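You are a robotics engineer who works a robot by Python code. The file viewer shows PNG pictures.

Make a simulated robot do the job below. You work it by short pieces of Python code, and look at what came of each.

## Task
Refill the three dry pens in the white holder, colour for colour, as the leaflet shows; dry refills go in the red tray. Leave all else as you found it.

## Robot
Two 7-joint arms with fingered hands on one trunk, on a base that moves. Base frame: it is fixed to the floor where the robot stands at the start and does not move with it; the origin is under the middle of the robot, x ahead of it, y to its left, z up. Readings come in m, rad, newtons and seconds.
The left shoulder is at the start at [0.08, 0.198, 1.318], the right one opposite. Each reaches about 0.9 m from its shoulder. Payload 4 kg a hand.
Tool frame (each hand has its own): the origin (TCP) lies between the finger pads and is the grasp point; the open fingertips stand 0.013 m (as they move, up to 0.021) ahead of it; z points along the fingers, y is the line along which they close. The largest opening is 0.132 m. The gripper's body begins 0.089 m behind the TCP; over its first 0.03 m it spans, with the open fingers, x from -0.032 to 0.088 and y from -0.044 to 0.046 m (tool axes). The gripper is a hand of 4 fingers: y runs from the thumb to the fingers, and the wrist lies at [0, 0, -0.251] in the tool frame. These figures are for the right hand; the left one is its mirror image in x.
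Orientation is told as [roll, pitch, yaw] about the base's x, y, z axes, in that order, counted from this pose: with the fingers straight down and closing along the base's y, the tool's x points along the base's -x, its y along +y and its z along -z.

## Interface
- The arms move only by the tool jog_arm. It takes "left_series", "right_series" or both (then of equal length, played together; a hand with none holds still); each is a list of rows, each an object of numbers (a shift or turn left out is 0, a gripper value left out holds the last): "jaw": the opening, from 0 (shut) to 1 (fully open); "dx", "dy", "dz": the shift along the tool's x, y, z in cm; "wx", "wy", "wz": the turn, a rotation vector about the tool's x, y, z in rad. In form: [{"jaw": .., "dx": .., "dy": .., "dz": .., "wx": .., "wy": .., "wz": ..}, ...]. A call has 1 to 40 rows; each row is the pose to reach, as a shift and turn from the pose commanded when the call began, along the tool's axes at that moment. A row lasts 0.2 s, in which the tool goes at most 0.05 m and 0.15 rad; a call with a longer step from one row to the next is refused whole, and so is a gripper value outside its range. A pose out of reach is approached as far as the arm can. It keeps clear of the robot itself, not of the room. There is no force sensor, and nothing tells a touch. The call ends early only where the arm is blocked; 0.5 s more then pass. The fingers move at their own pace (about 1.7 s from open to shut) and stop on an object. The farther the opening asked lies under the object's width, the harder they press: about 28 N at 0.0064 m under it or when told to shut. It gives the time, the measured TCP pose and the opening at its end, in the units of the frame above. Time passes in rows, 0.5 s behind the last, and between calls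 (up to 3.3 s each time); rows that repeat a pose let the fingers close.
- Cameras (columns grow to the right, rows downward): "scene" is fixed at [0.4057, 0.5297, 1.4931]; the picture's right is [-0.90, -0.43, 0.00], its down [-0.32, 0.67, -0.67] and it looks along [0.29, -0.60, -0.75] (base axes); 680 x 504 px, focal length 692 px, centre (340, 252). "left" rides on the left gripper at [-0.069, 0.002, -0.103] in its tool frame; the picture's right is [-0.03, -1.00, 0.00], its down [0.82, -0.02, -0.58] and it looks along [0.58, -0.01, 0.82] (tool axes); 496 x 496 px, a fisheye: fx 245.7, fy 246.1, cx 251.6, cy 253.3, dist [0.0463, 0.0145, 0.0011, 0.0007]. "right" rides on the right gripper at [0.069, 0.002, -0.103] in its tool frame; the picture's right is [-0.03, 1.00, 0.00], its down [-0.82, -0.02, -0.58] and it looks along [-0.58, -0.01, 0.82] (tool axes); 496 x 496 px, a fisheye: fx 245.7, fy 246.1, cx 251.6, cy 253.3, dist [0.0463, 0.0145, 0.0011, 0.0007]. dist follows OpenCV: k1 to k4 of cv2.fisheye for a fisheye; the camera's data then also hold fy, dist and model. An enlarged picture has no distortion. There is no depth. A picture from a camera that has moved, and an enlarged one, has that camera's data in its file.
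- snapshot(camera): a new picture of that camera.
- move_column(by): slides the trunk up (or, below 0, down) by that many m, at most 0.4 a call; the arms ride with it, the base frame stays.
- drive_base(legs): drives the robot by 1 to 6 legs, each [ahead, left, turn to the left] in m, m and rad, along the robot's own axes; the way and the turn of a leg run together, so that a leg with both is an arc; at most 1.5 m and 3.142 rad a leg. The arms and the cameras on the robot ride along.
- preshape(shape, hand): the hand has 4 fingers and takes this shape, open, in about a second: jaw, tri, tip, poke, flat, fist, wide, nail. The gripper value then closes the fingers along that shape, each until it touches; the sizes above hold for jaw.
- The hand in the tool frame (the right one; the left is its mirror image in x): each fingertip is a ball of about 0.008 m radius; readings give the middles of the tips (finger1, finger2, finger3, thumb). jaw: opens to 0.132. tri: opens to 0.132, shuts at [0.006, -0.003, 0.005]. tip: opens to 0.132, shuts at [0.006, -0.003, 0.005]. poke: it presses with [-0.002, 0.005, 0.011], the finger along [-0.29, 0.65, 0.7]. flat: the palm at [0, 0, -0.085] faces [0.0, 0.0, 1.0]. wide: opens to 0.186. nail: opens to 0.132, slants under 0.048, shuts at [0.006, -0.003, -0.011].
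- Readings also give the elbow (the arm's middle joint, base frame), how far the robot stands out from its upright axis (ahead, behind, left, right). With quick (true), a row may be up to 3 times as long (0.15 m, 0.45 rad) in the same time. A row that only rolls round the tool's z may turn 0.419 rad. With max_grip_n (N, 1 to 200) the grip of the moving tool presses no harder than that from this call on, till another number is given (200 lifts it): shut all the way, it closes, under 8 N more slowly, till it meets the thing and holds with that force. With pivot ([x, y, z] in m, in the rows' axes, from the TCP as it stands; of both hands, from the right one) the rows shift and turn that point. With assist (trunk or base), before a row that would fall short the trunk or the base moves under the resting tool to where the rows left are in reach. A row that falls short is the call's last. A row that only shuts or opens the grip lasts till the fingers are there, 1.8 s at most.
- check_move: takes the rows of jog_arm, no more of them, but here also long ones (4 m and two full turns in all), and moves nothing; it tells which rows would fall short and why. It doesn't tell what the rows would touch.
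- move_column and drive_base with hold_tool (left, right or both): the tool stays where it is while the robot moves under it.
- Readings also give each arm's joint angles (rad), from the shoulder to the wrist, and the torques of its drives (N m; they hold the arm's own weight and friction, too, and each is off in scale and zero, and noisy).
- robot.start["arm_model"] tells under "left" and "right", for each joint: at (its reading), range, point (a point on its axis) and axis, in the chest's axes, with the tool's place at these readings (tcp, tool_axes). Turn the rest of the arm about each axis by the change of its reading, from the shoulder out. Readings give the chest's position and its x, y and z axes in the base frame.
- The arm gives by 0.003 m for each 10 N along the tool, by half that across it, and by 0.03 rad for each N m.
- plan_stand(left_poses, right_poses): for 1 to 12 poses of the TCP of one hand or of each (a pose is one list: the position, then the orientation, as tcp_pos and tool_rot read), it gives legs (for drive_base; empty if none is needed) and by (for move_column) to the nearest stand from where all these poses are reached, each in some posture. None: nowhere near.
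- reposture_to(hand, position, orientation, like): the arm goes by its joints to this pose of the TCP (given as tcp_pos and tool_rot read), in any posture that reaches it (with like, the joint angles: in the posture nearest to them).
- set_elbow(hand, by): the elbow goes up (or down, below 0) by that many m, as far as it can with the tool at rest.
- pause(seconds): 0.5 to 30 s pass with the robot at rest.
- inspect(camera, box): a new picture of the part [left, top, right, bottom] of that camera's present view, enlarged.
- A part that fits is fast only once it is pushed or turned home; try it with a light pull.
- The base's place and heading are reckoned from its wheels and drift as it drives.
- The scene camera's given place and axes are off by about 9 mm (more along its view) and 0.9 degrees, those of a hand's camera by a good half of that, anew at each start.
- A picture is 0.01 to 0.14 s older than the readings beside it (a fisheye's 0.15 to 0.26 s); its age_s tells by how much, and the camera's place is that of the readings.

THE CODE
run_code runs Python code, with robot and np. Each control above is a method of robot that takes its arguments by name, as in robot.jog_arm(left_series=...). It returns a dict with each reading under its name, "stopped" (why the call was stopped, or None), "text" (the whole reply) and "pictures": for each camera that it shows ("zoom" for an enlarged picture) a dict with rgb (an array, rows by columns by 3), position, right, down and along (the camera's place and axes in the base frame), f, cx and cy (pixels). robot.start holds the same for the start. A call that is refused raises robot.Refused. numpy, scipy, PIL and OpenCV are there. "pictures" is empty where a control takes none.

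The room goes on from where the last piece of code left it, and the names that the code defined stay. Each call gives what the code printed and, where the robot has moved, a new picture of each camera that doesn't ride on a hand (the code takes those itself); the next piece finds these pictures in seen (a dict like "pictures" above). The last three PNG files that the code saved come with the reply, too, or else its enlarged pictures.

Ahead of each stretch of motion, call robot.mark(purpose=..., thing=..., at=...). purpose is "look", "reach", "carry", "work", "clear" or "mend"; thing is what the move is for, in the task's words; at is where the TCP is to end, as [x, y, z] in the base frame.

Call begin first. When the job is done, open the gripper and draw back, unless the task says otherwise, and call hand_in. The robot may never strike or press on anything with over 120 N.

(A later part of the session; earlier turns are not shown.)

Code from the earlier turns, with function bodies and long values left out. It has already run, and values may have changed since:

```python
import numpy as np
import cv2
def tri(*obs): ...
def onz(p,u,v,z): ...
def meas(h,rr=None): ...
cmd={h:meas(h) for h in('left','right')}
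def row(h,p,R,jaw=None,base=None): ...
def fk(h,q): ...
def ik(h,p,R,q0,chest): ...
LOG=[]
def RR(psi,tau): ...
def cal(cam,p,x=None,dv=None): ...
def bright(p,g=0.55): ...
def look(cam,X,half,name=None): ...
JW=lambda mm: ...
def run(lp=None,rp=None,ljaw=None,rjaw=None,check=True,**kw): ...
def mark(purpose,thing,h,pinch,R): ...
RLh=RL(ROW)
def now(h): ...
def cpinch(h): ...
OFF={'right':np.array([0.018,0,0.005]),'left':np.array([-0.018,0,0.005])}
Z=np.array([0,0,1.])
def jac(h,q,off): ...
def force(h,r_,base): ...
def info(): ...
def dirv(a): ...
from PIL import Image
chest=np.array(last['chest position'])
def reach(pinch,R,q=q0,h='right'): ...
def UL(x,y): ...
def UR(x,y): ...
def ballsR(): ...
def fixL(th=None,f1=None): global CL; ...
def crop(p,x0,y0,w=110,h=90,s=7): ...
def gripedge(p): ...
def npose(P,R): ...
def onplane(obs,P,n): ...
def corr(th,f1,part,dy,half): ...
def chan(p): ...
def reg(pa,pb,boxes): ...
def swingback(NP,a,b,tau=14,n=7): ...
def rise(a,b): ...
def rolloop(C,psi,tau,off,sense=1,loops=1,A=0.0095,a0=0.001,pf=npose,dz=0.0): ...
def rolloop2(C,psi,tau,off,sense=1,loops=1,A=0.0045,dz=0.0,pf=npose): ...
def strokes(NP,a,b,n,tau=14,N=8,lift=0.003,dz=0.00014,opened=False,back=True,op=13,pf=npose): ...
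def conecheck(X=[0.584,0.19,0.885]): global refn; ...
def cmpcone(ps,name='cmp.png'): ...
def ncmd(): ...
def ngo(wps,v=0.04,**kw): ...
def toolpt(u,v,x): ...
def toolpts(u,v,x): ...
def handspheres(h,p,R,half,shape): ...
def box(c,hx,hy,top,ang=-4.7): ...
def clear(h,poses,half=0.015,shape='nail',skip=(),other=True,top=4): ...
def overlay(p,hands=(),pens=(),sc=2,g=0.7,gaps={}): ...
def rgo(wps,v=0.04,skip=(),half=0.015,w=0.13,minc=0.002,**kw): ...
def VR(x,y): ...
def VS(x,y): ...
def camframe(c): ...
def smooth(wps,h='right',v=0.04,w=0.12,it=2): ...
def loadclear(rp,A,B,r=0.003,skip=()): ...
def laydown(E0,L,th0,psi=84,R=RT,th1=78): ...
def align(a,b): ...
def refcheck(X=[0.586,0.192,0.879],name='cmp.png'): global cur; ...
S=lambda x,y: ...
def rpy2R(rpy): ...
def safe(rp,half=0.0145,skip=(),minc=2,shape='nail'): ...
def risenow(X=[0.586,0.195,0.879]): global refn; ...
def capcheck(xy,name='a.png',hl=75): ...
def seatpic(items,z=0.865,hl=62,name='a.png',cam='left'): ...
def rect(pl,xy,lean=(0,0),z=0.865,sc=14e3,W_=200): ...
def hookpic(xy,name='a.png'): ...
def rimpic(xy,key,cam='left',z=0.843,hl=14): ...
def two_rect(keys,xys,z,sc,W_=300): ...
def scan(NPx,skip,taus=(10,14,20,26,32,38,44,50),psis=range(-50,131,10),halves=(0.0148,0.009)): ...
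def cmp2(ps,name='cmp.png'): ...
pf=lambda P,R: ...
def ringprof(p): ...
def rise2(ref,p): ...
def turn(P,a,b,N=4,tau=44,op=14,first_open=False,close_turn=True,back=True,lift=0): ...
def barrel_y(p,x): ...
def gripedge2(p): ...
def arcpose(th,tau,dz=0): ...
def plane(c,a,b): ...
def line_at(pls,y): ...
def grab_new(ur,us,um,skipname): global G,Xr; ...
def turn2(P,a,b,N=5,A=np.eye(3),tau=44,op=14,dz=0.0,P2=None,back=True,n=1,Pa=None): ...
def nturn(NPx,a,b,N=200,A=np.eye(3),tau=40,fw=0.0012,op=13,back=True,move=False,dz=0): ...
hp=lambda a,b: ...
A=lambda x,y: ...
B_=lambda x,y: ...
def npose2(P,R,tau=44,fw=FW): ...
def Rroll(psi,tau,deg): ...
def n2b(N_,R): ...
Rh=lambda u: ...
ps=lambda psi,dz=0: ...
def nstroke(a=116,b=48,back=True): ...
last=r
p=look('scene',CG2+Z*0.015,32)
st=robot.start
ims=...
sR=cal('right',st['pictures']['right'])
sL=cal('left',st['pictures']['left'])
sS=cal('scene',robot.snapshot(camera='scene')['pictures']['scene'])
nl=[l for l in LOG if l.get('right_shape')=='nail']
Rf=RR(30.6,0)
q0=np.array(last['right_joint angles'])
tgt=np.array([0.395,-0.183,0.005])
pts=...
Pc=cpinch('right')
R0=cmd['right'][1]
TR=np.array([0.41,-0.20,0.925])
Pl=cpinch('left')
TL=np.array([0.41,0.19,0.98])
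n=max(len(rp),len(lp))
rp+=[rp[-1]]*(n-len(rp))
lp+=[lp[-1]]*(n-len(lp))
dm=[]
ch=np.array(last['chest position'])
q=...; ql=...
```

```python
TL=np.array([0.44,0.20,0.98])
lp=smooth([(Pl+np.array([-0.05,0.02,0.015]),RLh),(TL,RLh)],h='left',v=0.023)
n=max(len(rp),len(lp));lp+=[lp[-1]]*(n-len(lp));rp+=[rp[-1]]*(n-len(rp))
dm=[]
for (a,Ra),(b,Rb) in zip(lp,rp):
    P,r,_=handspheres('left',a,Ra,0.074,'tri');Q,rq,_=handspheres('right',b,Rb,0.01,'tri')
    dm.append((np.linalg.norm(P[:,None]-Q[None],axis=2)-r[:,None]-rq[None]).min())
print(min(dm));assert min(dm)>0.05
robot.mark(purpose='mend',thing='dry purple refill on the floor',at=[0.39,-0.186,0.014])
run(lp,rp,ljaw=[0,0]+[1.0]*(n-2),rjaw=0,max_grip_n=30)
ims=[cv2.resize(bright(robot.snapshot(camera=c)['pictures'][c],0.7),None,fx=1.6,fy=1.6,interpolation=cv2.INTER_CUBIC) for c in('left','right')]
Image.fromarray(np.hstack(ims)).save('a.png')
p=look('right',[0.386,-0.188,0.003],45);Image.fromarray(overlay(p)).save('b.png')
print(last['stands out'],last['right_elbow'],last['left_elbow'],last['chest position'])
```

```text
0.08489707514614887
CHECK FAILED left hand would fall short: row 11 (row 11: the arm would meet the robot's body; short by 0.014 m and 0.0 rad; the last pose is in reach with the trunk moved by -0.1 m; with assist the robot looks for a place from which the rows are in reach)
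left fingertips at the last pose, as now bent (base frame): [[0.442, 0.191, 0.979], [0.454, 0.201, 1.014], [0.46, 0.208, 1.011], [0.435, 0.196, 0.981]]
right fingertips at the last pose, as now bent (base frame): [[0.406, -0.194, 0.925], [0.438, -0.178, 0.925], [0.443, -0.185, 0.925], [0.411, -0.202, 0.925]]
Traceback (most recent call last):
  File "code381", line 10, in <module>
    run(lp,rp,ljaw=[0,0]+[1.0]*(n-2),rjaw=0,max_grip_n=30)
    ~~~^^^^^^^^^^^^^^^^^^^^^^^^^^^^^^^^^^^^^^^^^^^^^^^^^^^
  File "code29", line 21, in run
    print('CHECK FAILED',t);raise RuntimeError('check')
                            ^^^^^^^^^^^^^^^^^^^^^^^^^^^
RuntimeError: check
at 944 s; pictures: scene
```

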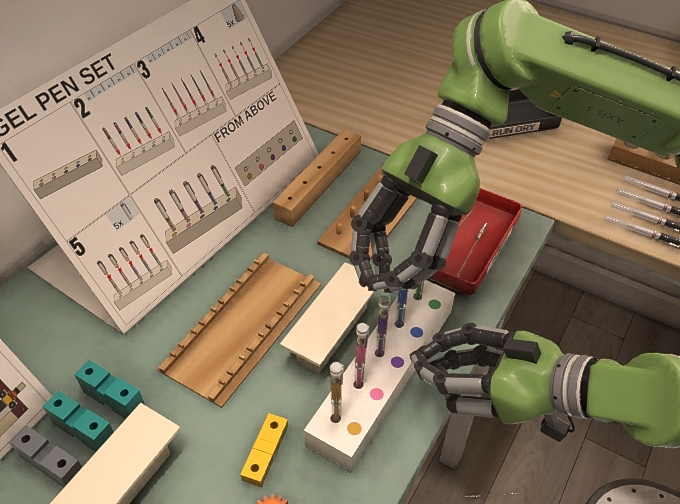

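```python
TL=np.array([0.44,0.15,0.975])
lp=smooth([(Pl+np.array([-0.05,0.015,0.015]),RLh),(TL,RLh)],h='left',v=0.021)
n=max(len(rp),len(lp));lp+=[lp[-1]]*(n-len(lp));rp+=[rp[-1]]*(n-len(rp))
dm=[]
for (a,Ra),(b,Rb) in zip(lp,rp):
    P,r,_=handspheres('left',a,Ra,0.074,'tri');Q,rq,_=handspheres('right',b,Rb,0.01,'tri')
    dm.append((np.linalg.norm(P[:,None]-Q[None],axis=2)-r[:,None]-rq[None]).min())
print(min(dm));assert min(dm)>0.05
robot.mark(purpose='mend',thing='dry purple refill on the floor',at=[0.39,-0.186,0.014])
run(lp,rp,ljaw=[0,0]+[1.0]*(n-2),rjaw=0,max_grip_n=30)
ims=[cv2.resize(bright(robot.snapshot(camera=c)['pictures'][c],0.7),None,fx=1.6,fy=1.6,interpolation=cv2.INTER_CUBIC) for c in('left','right')]
Image.fromarray(np.hstack(ims)).save('a.png')
p=look('right',[0.386,-0.188,0.003],45);Image.fromarray(overlay(p)).save('b.png')
print(last['stands out'],last['right_elbow'],last['left_elbow'],last['chest position'])
```

```text
0.07640441691135058
left t 946.6 pinch [0.4405 0.1514 0.9768] err [0.5 1.4 1.8] [-0.001  0.     0.001] gap 0.1318 tips y [0.0734, 0.074, -0.0741, -0.0737]
right t 946.6 pinch [ 0.4102 -0.1997  0.926 ] err [0.2 0.2 1. ] [ 0.004  0.001 -0.003] gap 0.0 tips y [0.0063, 0.0039, -0.005, -0.0037]
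[0.485, 0.275, 0.29, 0.275] [0.132, -0.1987, 1.0977] [-0.0749, 0.23, 1.0569] [0.0005, -0.0004, 1.2978]
at 948 s; pictures: scene, a.png, b.png
```

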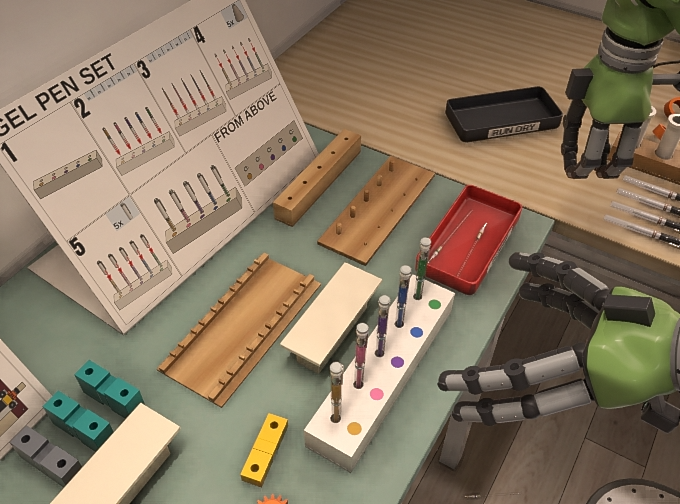

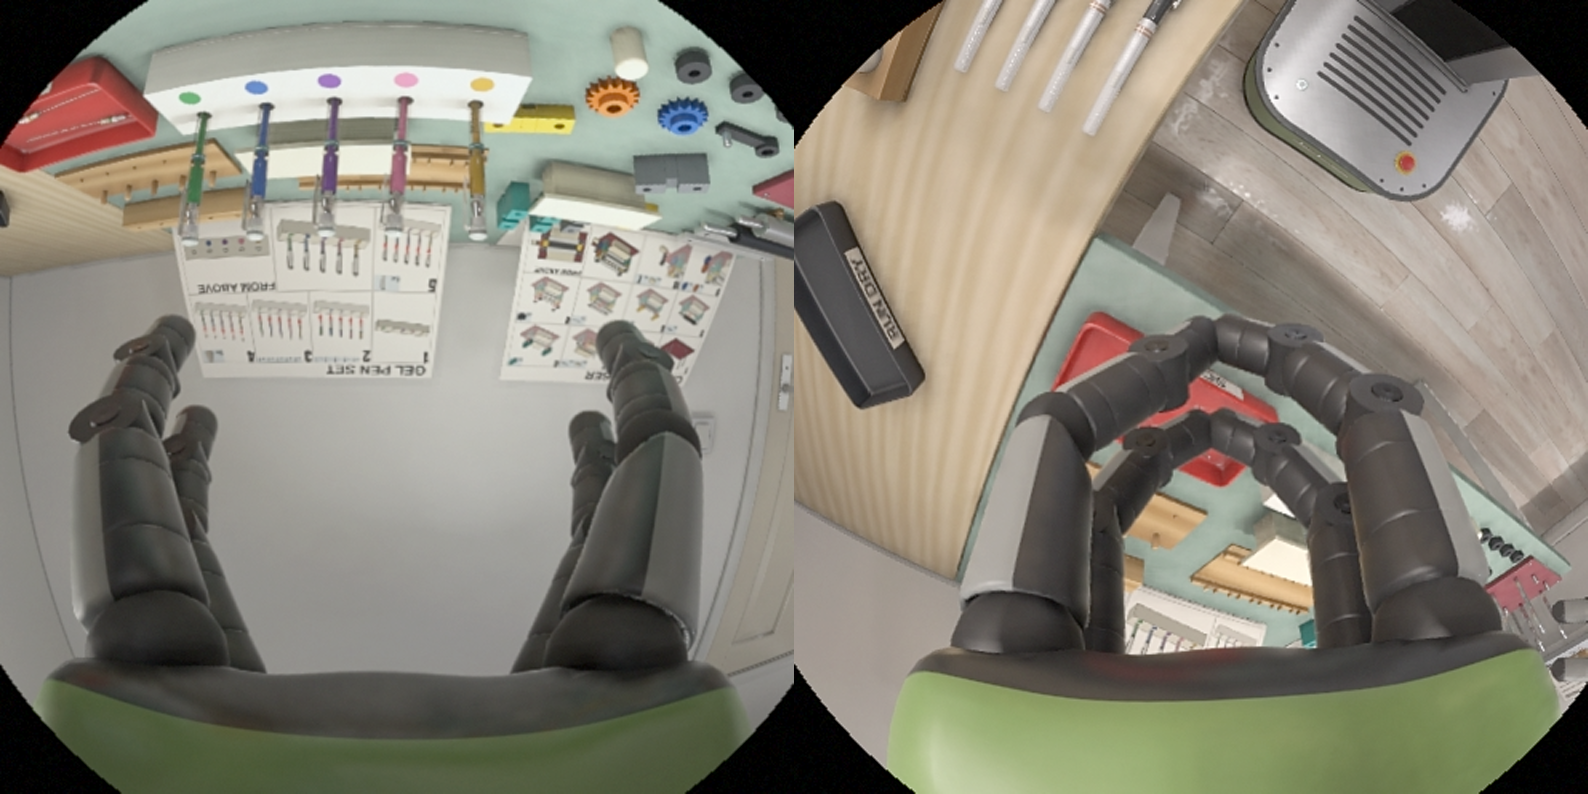

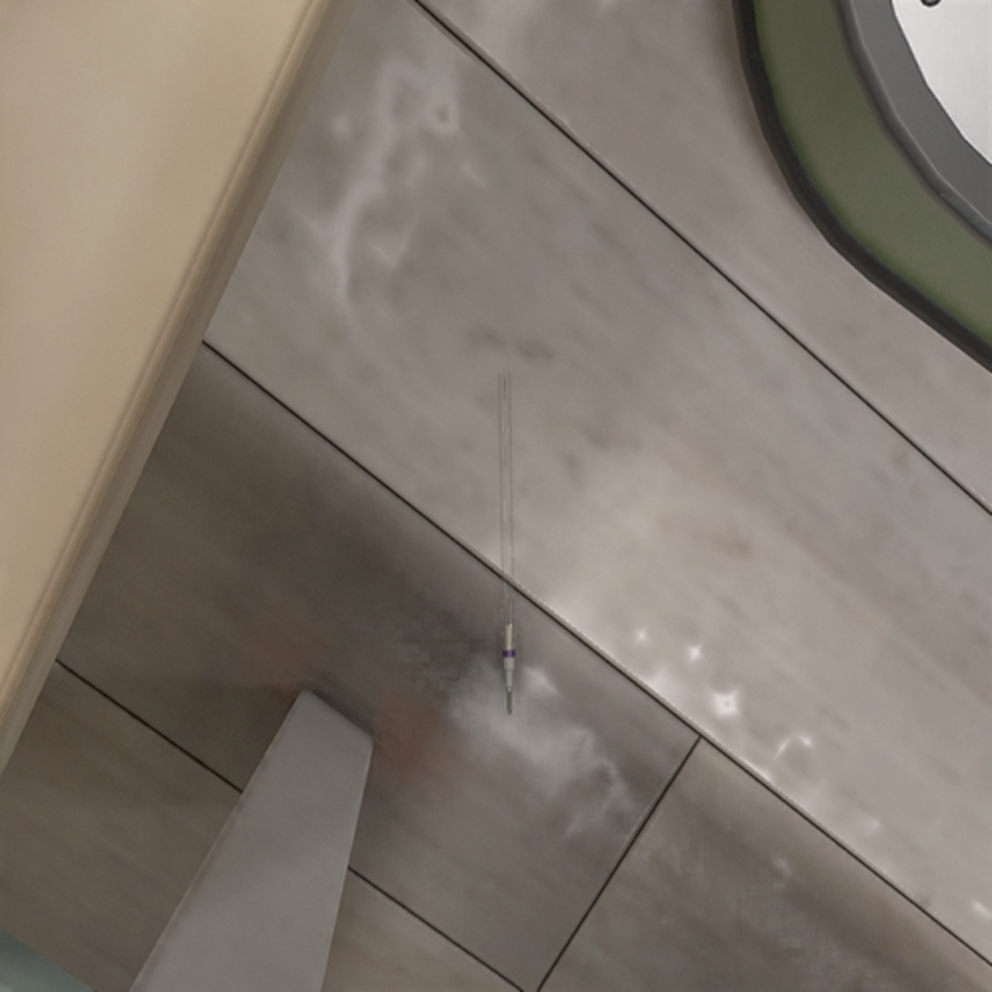

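```python
pc=cal('right',p)
Fp=onz(pc,509.5/2,714/2,0.003);Ft=onz(pc,504/2,374/2,0.003);print(Fp,Ft,np.linalg.norm(Fp-Ft),np.degrees(np.arctan2(*(Fp-Ft)[1::-1])))
print('leg',onz(pc,305/2,688/2,0),onz(pc,373/2,735/2,0))
pf_=cal('right',robot.snapshot(camera='right')['pictures']['right'])
print('side edge',[onz(pf_,(u-794)/1.6,v/1.6,0.76) for u,v in[(1243,5),(1160,120),(1095,235)]])
PL5=look('left',[0.572,0.093,0.85],115);Image.fromarray(cv2.resize(bright(PL5,0.7),None,fx=2,fy=2,interpolation=cv2.INTER_CUBIC)[::-1,::-1]).save('c.png')
r=robot.drive_base(legs=[[-0.08,0.15,0]]);last=r;print(r['stopped'],r['robot x, y, heading'],r['chest position'],r['right_tcp_pos'],r['right_tool_rot'],r['left_tcp_pos'])
ims=[cv2.resize(bright(robot.snapshot(camera=c)['pictures'][c],0.7),None,fx=1.6,fy=1.6,interpolation=cv2.INTER_CUBIC) for c in('left','right')]
Image.fromarray(np.hstack(ims)).save('a.png')
p=look('right',[0.386,-0.188,0.003],45);Image.fromarray(overlay(p)).save('b.png')
```

```text
[ 0.4383 -0.1512  0.003 ] [ 0.3281 -0.2159  0.003 ] 0.12780114135860193 30.44047520006837
leg [ 0.4747 -0.2405  0.    ] [ 0.4768 -0.2037  0.    ]
side edge [array([ 0.2631, -0.2505,  0.76  ]), array([ 0.3536, -0.2598,  0.76  ]), array([ 0.4428, -0.266 ,  0.76  ])]
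None [-0.0833, 0.1461, -0.003] [-0.0808, 0.15, 1.2984] [0.345, -0.0408, 0.931] [0.0, -0.001, 0.533] [0.3616, 0.301, 0.9948]
at 955 s; pictures: scene, c.png, a.png, b.png
```

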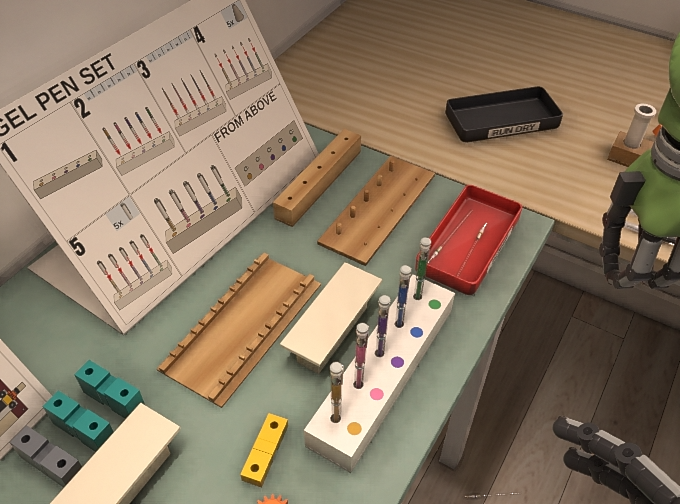

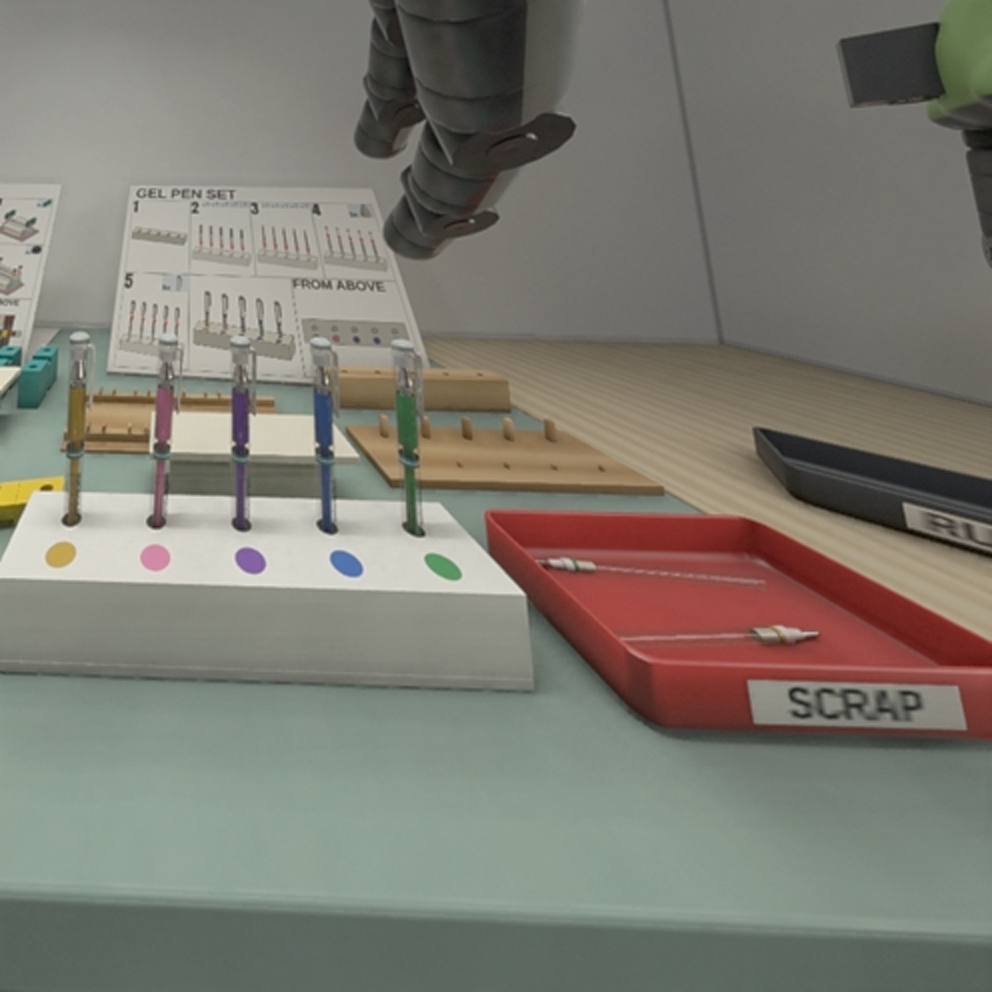

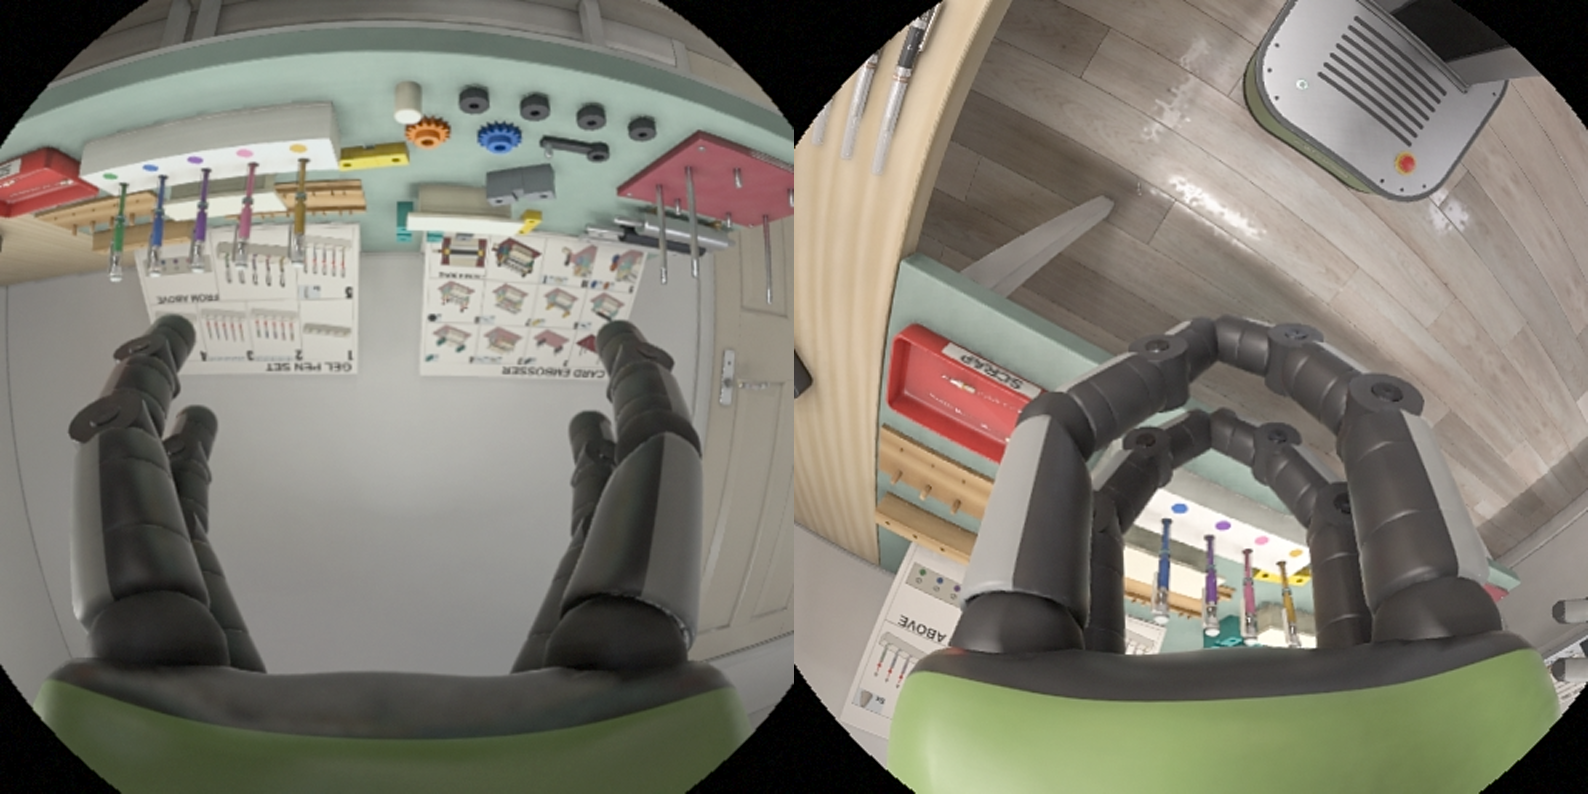

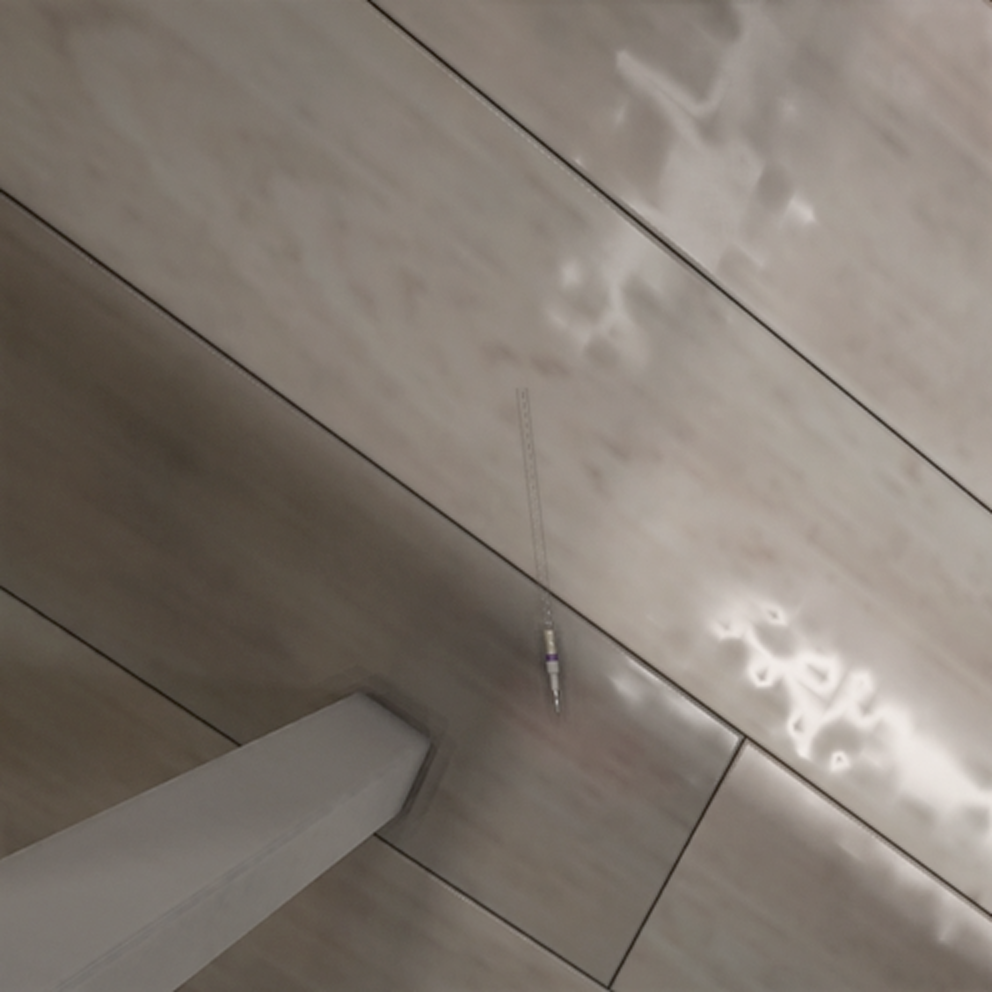

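```python
pc=cal('right',p)
Fp=onz(pc,558/2,714/2,0.003);Ft=onz(pc,521.5/2,388/2,0.003);print(Fp,Ft,np.linalg.norm(Fp-Ft),np.degrees(np.arctan2(*(Fp-Ft)[1::-1])))
r=robot.move_column(by=-0.4);last=r;print(r['stopped'],r['chest position'],r['right_tcp_pos'],r['left_tcp_pos'])
assert r['stopped'] is None
r=robot.move_column(by=-0.2);last=r;print(r['stopped'],r['chest position'],r['right_tcp_pos'],r['left_tcp_pos'],r['trunk travel left (down, up)'])
assert r['stopped'] is None
r=robot.preshape(shape='nail',hand='right');last=r;OFF['right']=np.array([0.018,0,-0.011])
ims=[cv2.resize(bright(robot.snapshot(camera=c)['pictures'][c],0.7),None,fx=1.6,fy=1.6,interpolation=cv2.INTER_CUBIC) for c in('left','right')]
Image.fromarray(np.hstack(ims)).save('a.png')
p=look('right',(Fp+Ft)/2,55);Image.fromarray(overlay(p)).save('b.png');print(meas('right'),now('right'))
```

```text
[ 0.4383 -0.1531  0.003 ] [ 0.3284 -0.2177  0.003 ] 0.12743837099129307 30.470119004033847
None [-0.0793, 0.1488, 0.8997] [0.3447, -0.0422, 0.5305] [0.3622, 0.298, 0.5958]
None [-0.0796, 0.1471, 0.7003] [0.3454, -0.0412, 0.3316] [0.3634, 0.2989, 0.3964] [-0.107, 0.733]
(array([ 0.3454, -0.0412,  0.3314]), array([[-0.8613, -0.5081,  0.0004],
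       [-0.5081,  0.8613,  0.0014],
       [-0.001 ,  0.001 , -1.    ]])) (array([ 0.3453, -0.0425,  0.3312]), array([[-0.8621, -0.5067, -0.0024],
       [-0.5067,  0.8621,  0.0021],
       [ 0.001 ,  0.0031, -1.    ]]))
at 967 s; pictures: scene, a.png, b.png
```

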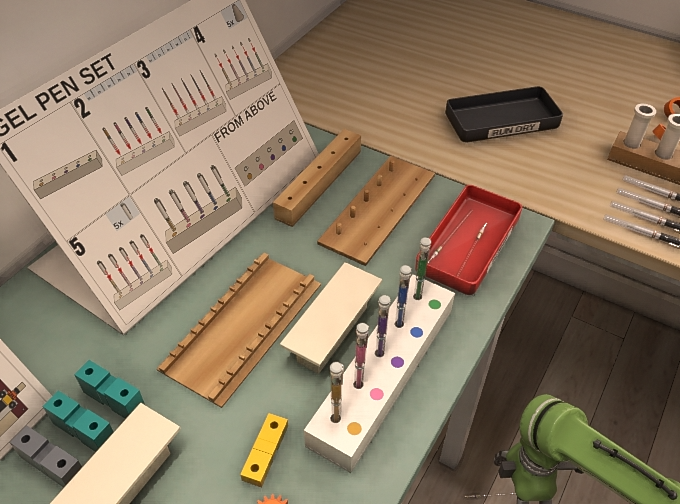

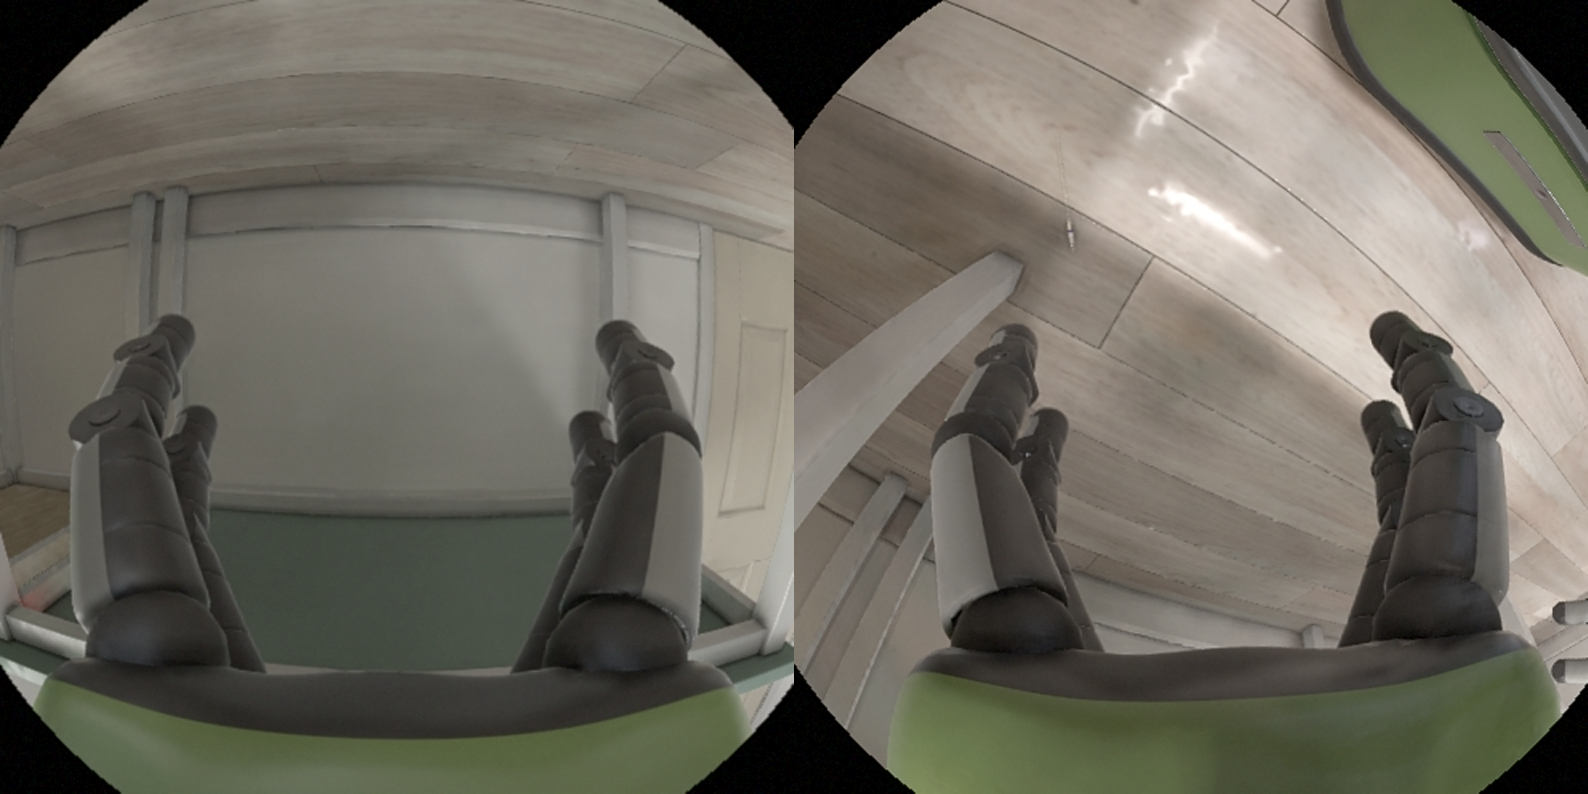

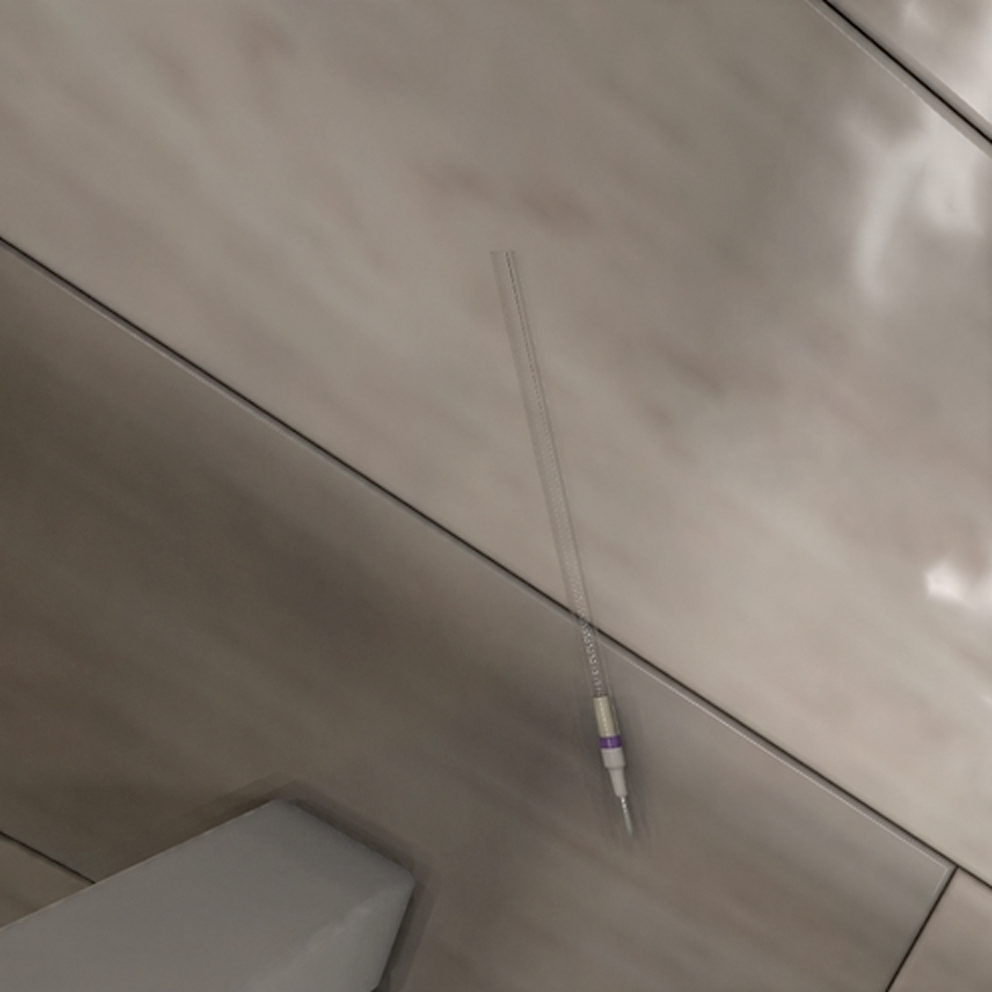

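```python
pc=cal('right',p);P_hi=pc
Fp=onz(pc,630/2,836/2,0.003);Ft=onz(pc,504/2,251/2,0.003);fa=np.degrees(np.arctan2(*(Fp-Ft)[1::-1]));print(Fp,Ft,np.linalg.norm(Fp-Ft),fa)
Leg=[onz(pc,283/2,798/2,0),onz(pc,414/2,875/2,0)];print(Leg)
cmd['right']=meas('right');cmd['left']=meas('left')
Rf=RR(fa,0);G=Fp-dirv(fa)*0.075;G[2]=0.0085
H=G+Z*0.03
rp=smooth([(G+np.array([-0.012,0.02,0.15]),Rf),(H+Z*0.03,Rf),(H,Rf)],v=0.04)
n=len(rp)
for (a,R) in rp:
    P,r_,nm=handspheres('right',a,R,0.03,'nail');e=np.abs(P[:,:2]-[0.496,-0.224])-0.021
    d=np.linalg.norm(e.clip(0),axis=1)-r_;print(round(d.min(),3),nm[d.argmin()],end='; ')
jw=[JW(16)]*n
mark('mend','dry purple refill on the floor','right',G,Rf)
run(None,rp,rjaw=jw,max_grip_n=5)
p=look('right',G,100);Image.fromarray(overlay(p,('right',))).save('b.png')
Image.fromarray(cv2.resize(bright(robot.snapshot(camera='right')['pictures']['right'],0.7),None,fx=2,fy=2,interpolation=cv2.INTER_CUBIC)).save('a.png');print(meas('right'),now('right'),last['chest position'])
```

```text
[ 0.4364 -0.154   0.003 ] [ 0.3255 -0.2184  0.003 ] 0.12824445953547434 30.158485255108662
[array([ 0.4737, -0.243 ,  0.    ]), array([ 0.4774, -0.206 ,  0.    ])]
0.122 idleT1; 0.102 idleT1; 0.084 idleT1; 0.067 idleT1; 0.053 idleT1; 0.044 idleT1; 0.038 idleT1; 0.033 idleT1; 0.03 idleT1; 0.03 idleT1; left t 969.8 pinch [0.3583 0.2991 0.3773] err [-1.1 -0.1 -0.4] [-0.     0.    -0.002] gap 0.1318 tips y [0.0734, 0.074, -0.0741, -0.0737]
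right t 969.8 pinch [ 0.3719 -0.1928  0.0376] err [ 0.4 -1.1 -0.9] [ 0.004  0.001 -0.001] gap 0.0151 tips y [0.0157, 0.0157, -0.0158, -0.0153]
(array([ 0.3875, -0.1837,  0.0266]), array([[-0.8653, -0.5012, -0.0011],
       [-0.5012,  0.8653,  0.004 ],
       [-0.001 ,  0.004 , -1.    ]])) (array([ 0.3882, -0.1832,  0.0286]), array([[-0.8653, -0.5012,  0.0012],
       [-0.5012,  0.8653,  0.0036],
       [-0.0028,  0.0025, -1.    ]])) [-0.0787, 0.1475, 0.6973]
at 970 s; pictures: scene, b.png, a.png
```

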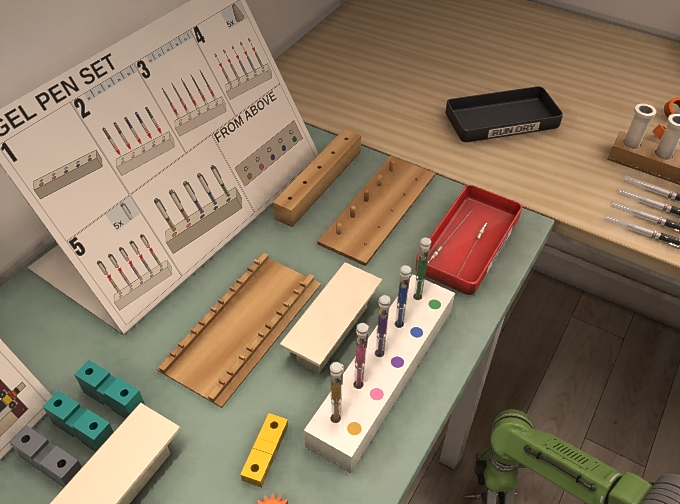

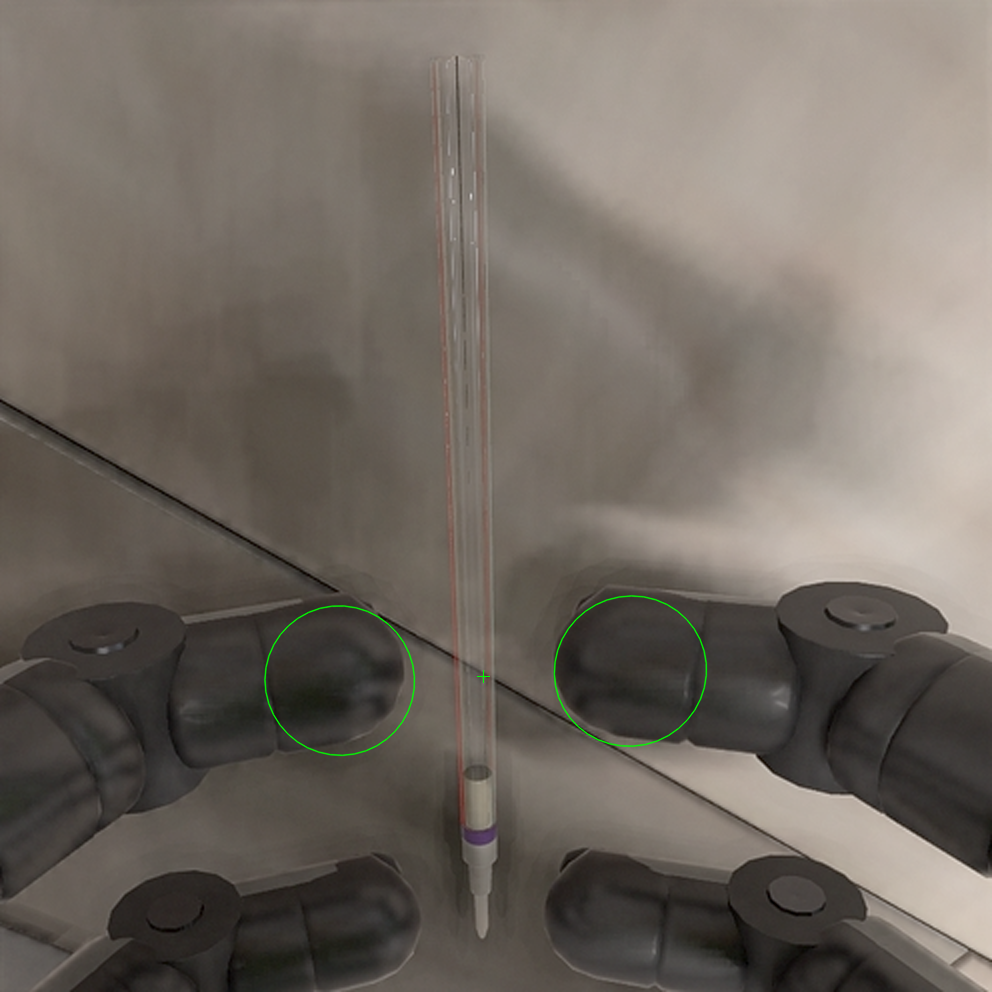

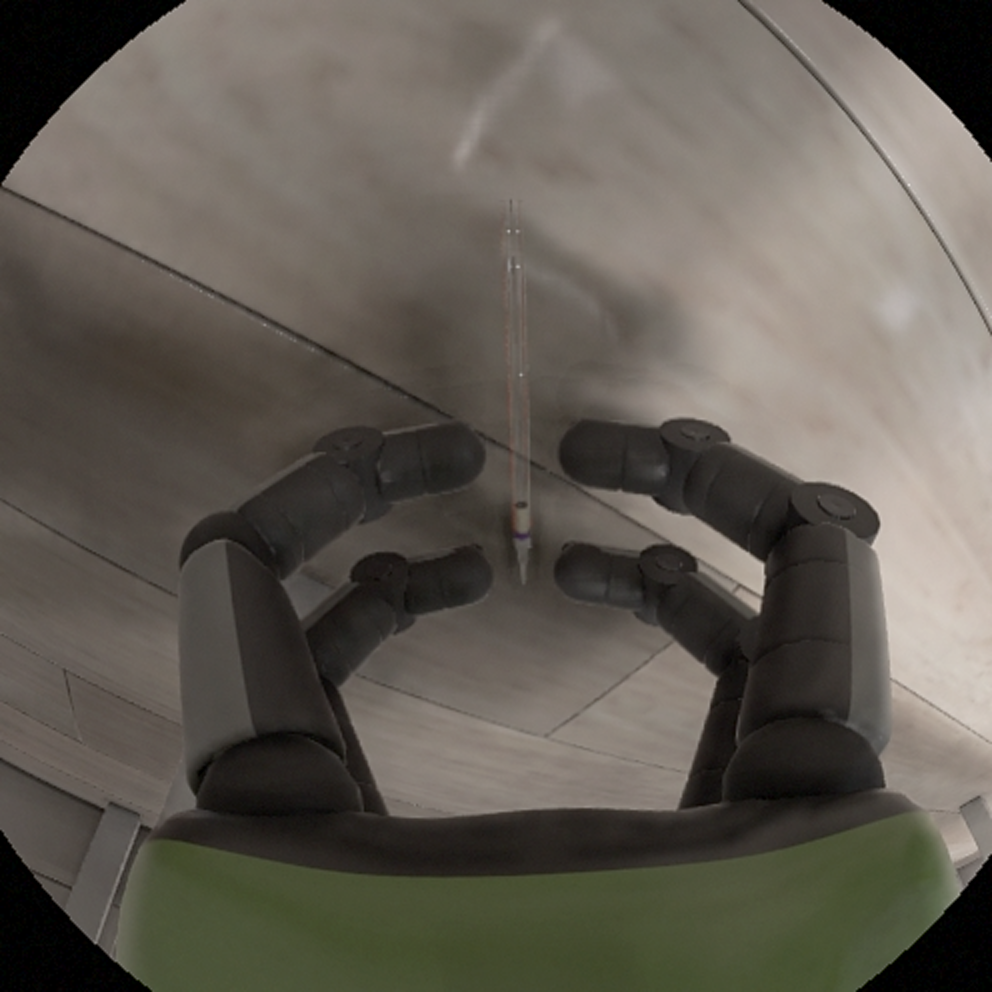

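```python
pc=cal('right',p);t,R=now('right')
for z in(0.001,0.003,0.005):
    a=onz(pc,483/2,938/2,z);b=onz(pc,457/2,57/2,z);print(z,a,b,round(np.linalg.norm(a-b),4),R.T@(a-t),R.T@(b-t))
print(tri((pc,483/2,938/2),(P_hi,630/2,836/2)),tri((pc,457/2,57/2),(P_hi,504/2,251/2)))
print(t,meas('right')[0],cmd['right'][0],last['right_joint angles'])
print(robot.check_move(right_series=[row('right',*pf(G-Z*0.004,Rf))])['text'])
```

```text
0.001 [ 0.4396 -0.1524  0.001 ] [ 0.3264 -0.2198  0.001 ] 0.1317 [-0.0598  0.0008  0.0278] [ 0.0719 -0.0007  0.0274]
0.003 [ 0.4379 -0.1535  0.003 ] [ 0.3264 -0.2198  0.003 ] 0.1298 [-0.0578  0.0008  0.0258] [ 0.0719 -0.0007  0.0254]
0.005 [ 0.4362 -0.1545  0.005 ] [ 0.3264 -0.2199  0.005 ] 0.1278 [-0.0558  0.0007  0.0237] [ 0.072  -0.0008  0.0234]
(array([ 0.4363, -0.154 ,  0.0043]), [0.0004, 0.0004]) (array([ 0.3262, -0.2197, -0.0015]), [0.0002, 0.0002])
[ 0.3882 -0.1832  0.0286] [ 0.3875 -0.1837  0.0266] [ 0.3871 -0.1826  0.0275] [0.333, 0.08, 0.443, 0.75, 0.445, -1.515, -1.988]
every row is in reach
right fingertips at the last pose, as now bent (base frame): [[0.363, -0.178, 0.002], [0.395, -0.16, 0.003], [0.411, -0.188, 0.003], [0.379, -0.207, 0.002]]
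at 970 s; pictures: scene
```

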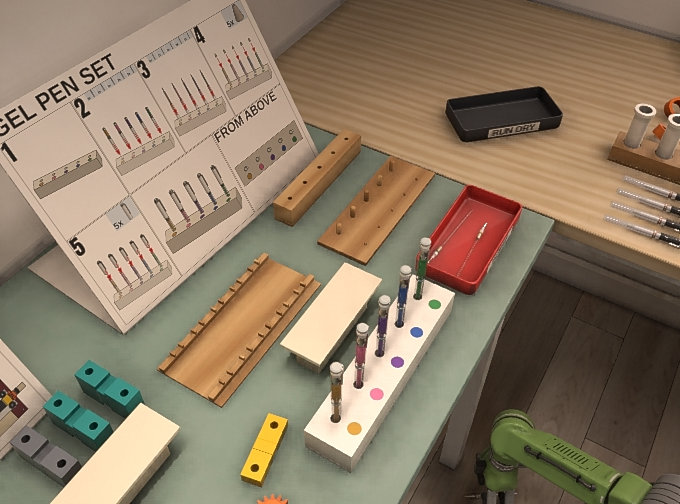

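```python
BR=np.array(last['right_joint torques'])
Rf2=RR(fa+0.5,0);P0_=cpinch('right')
rp=[pf(P0_-Z*s,Rf2) for s in (0.005,0.013,0.020,0.025,0.0285,0.0305,0.0305,0.0305)]
run(None,rp,rjaw=[JW(16)]*7+[0],max_grip_n=5)
print(force('right',last,BR)[0].round(1),last['right_fingertips'],meas('right')[0],last['chest position'])
p=look('right',G,100);Image.fromarray(overlay(p,())).save('b.png')
pc=cal('right',p)
```

```text
left t 972.0 pinch [0.3582 0.2992 0.3773] err [-1.2  0.  -0.4] [0. 0. 0.] gap 0.1318 tips y [0.0734, 0.074, -0.0741, -0.0737]
right t 972.0 pinch [ 0.3733 -0.193   0.0074] err [ 1.8 -1.3 -0.5] [ 0.004 -0.001 -0.001] gap 0.0035 tips y [0.0094, 0.0098, -0.0092, -0.0091]
[ 0.4 -0.3 -3.7] [[0.0173, 0.0094, -0.0107], [-0.0177, 0.0098, -0.0102], [-0.0184, -0.0092, -0.0112], [0.0191, -0.0091, -0.0113]] [ 0.3888 -0.1838 -0.0035] [-0.0789, 0.1477, 0.6973]
at 972 s; pictures: scene, b.png
```

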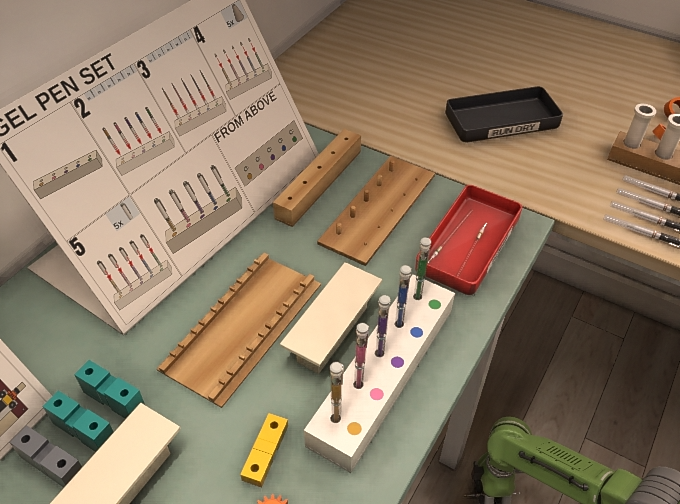

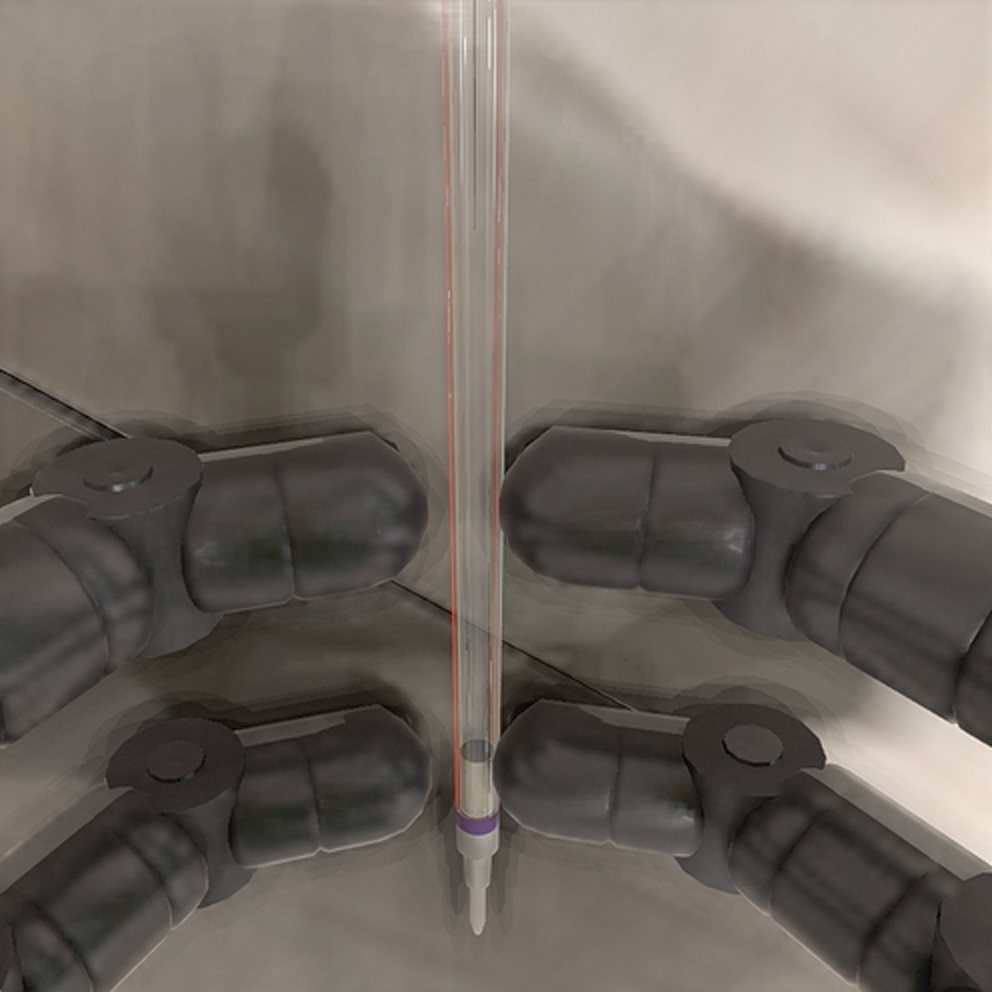

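```python
p=look('right',G+dirv(fa)*0.018,55);Image.fromarray(overlay(p,(),g=0.6)).save('b.png');print(p.get('age_s'))
```

```text
0.2
at 972 s; pictures: b.png
```

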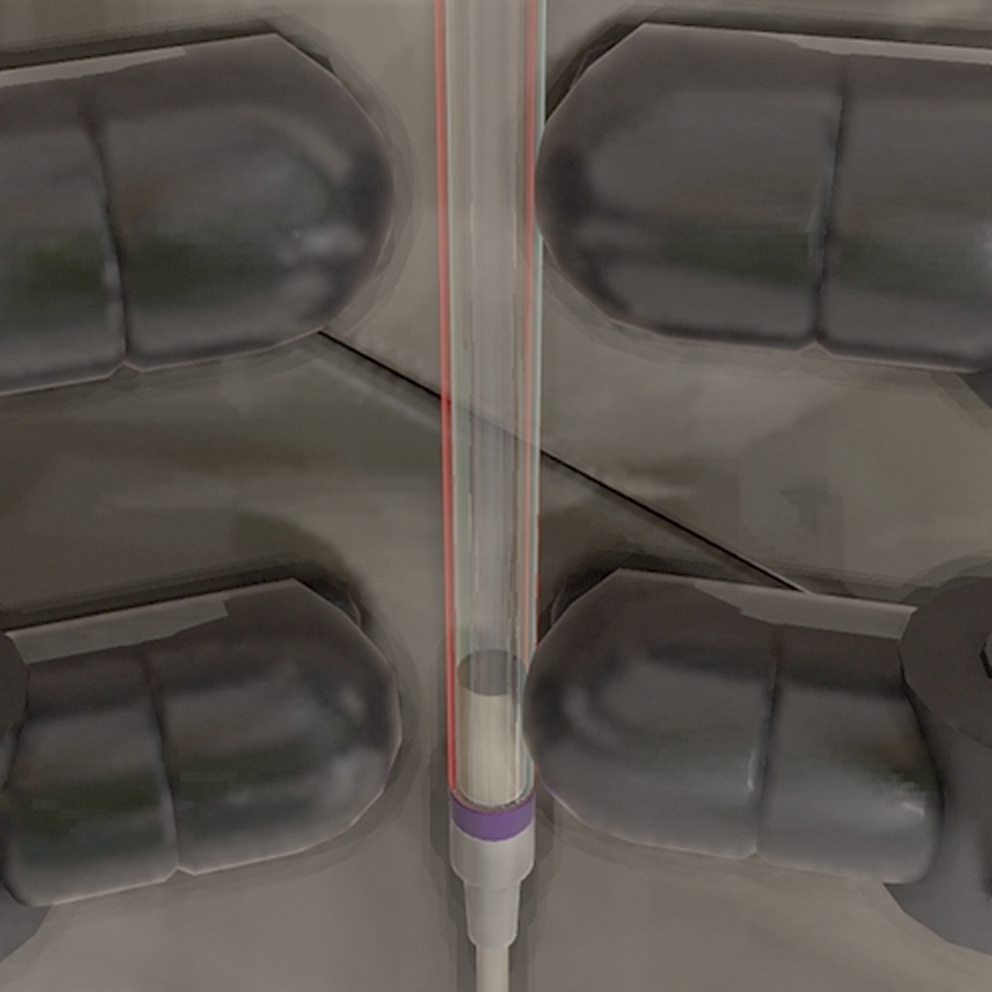

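```python
P1_=cpinch('right')
rp=[pf(P1_+Z*s,Rf2) for s in (0,0.003,0.009,0.017)]
run(None,rp,rjaw=0,max_grip_n=5)
print(last['right_fingertips'],meas('right')[0])
p=look('right',G+Z*0.012,110);Image.fromarray(overlay(p,(),g=0.6)).save('a.png');pc=cal('right',p)
p2=look('right',G+Z*0.016+dirv(fa)*0.018,55);Image.fromarray(overlay(p2,(),g=0.6)).save('b.png')
```

```text
left t 973.2 pinch [0.3583 0.2991 0.3773] err [-1.1 -0.1 -0.4] [-0.     0.    -0.002] gap 0.1318 tips y [0.0734, 0.074, -0.0741, -0.0737]
right t 973.2 pinch [ 0.3707 -0.1928  0.0238] err [-0.8 -1.1 -1.2] [ 0.004  0.    -0.001] gap 0.0011 tips y [0.0079, 0.0072, -0.0084, -0.0074]
[[0.018, 0.0079, -0.0116], [-0.0182, 0.0072, -0.0106], [-0.0179, -0.0084, -0.0109], [0.0192, -0.0074, -0.0113]] [ 0.3862 -0.1836  0.0128]
at 973 s; pictures: scene, a.png, b.png
```

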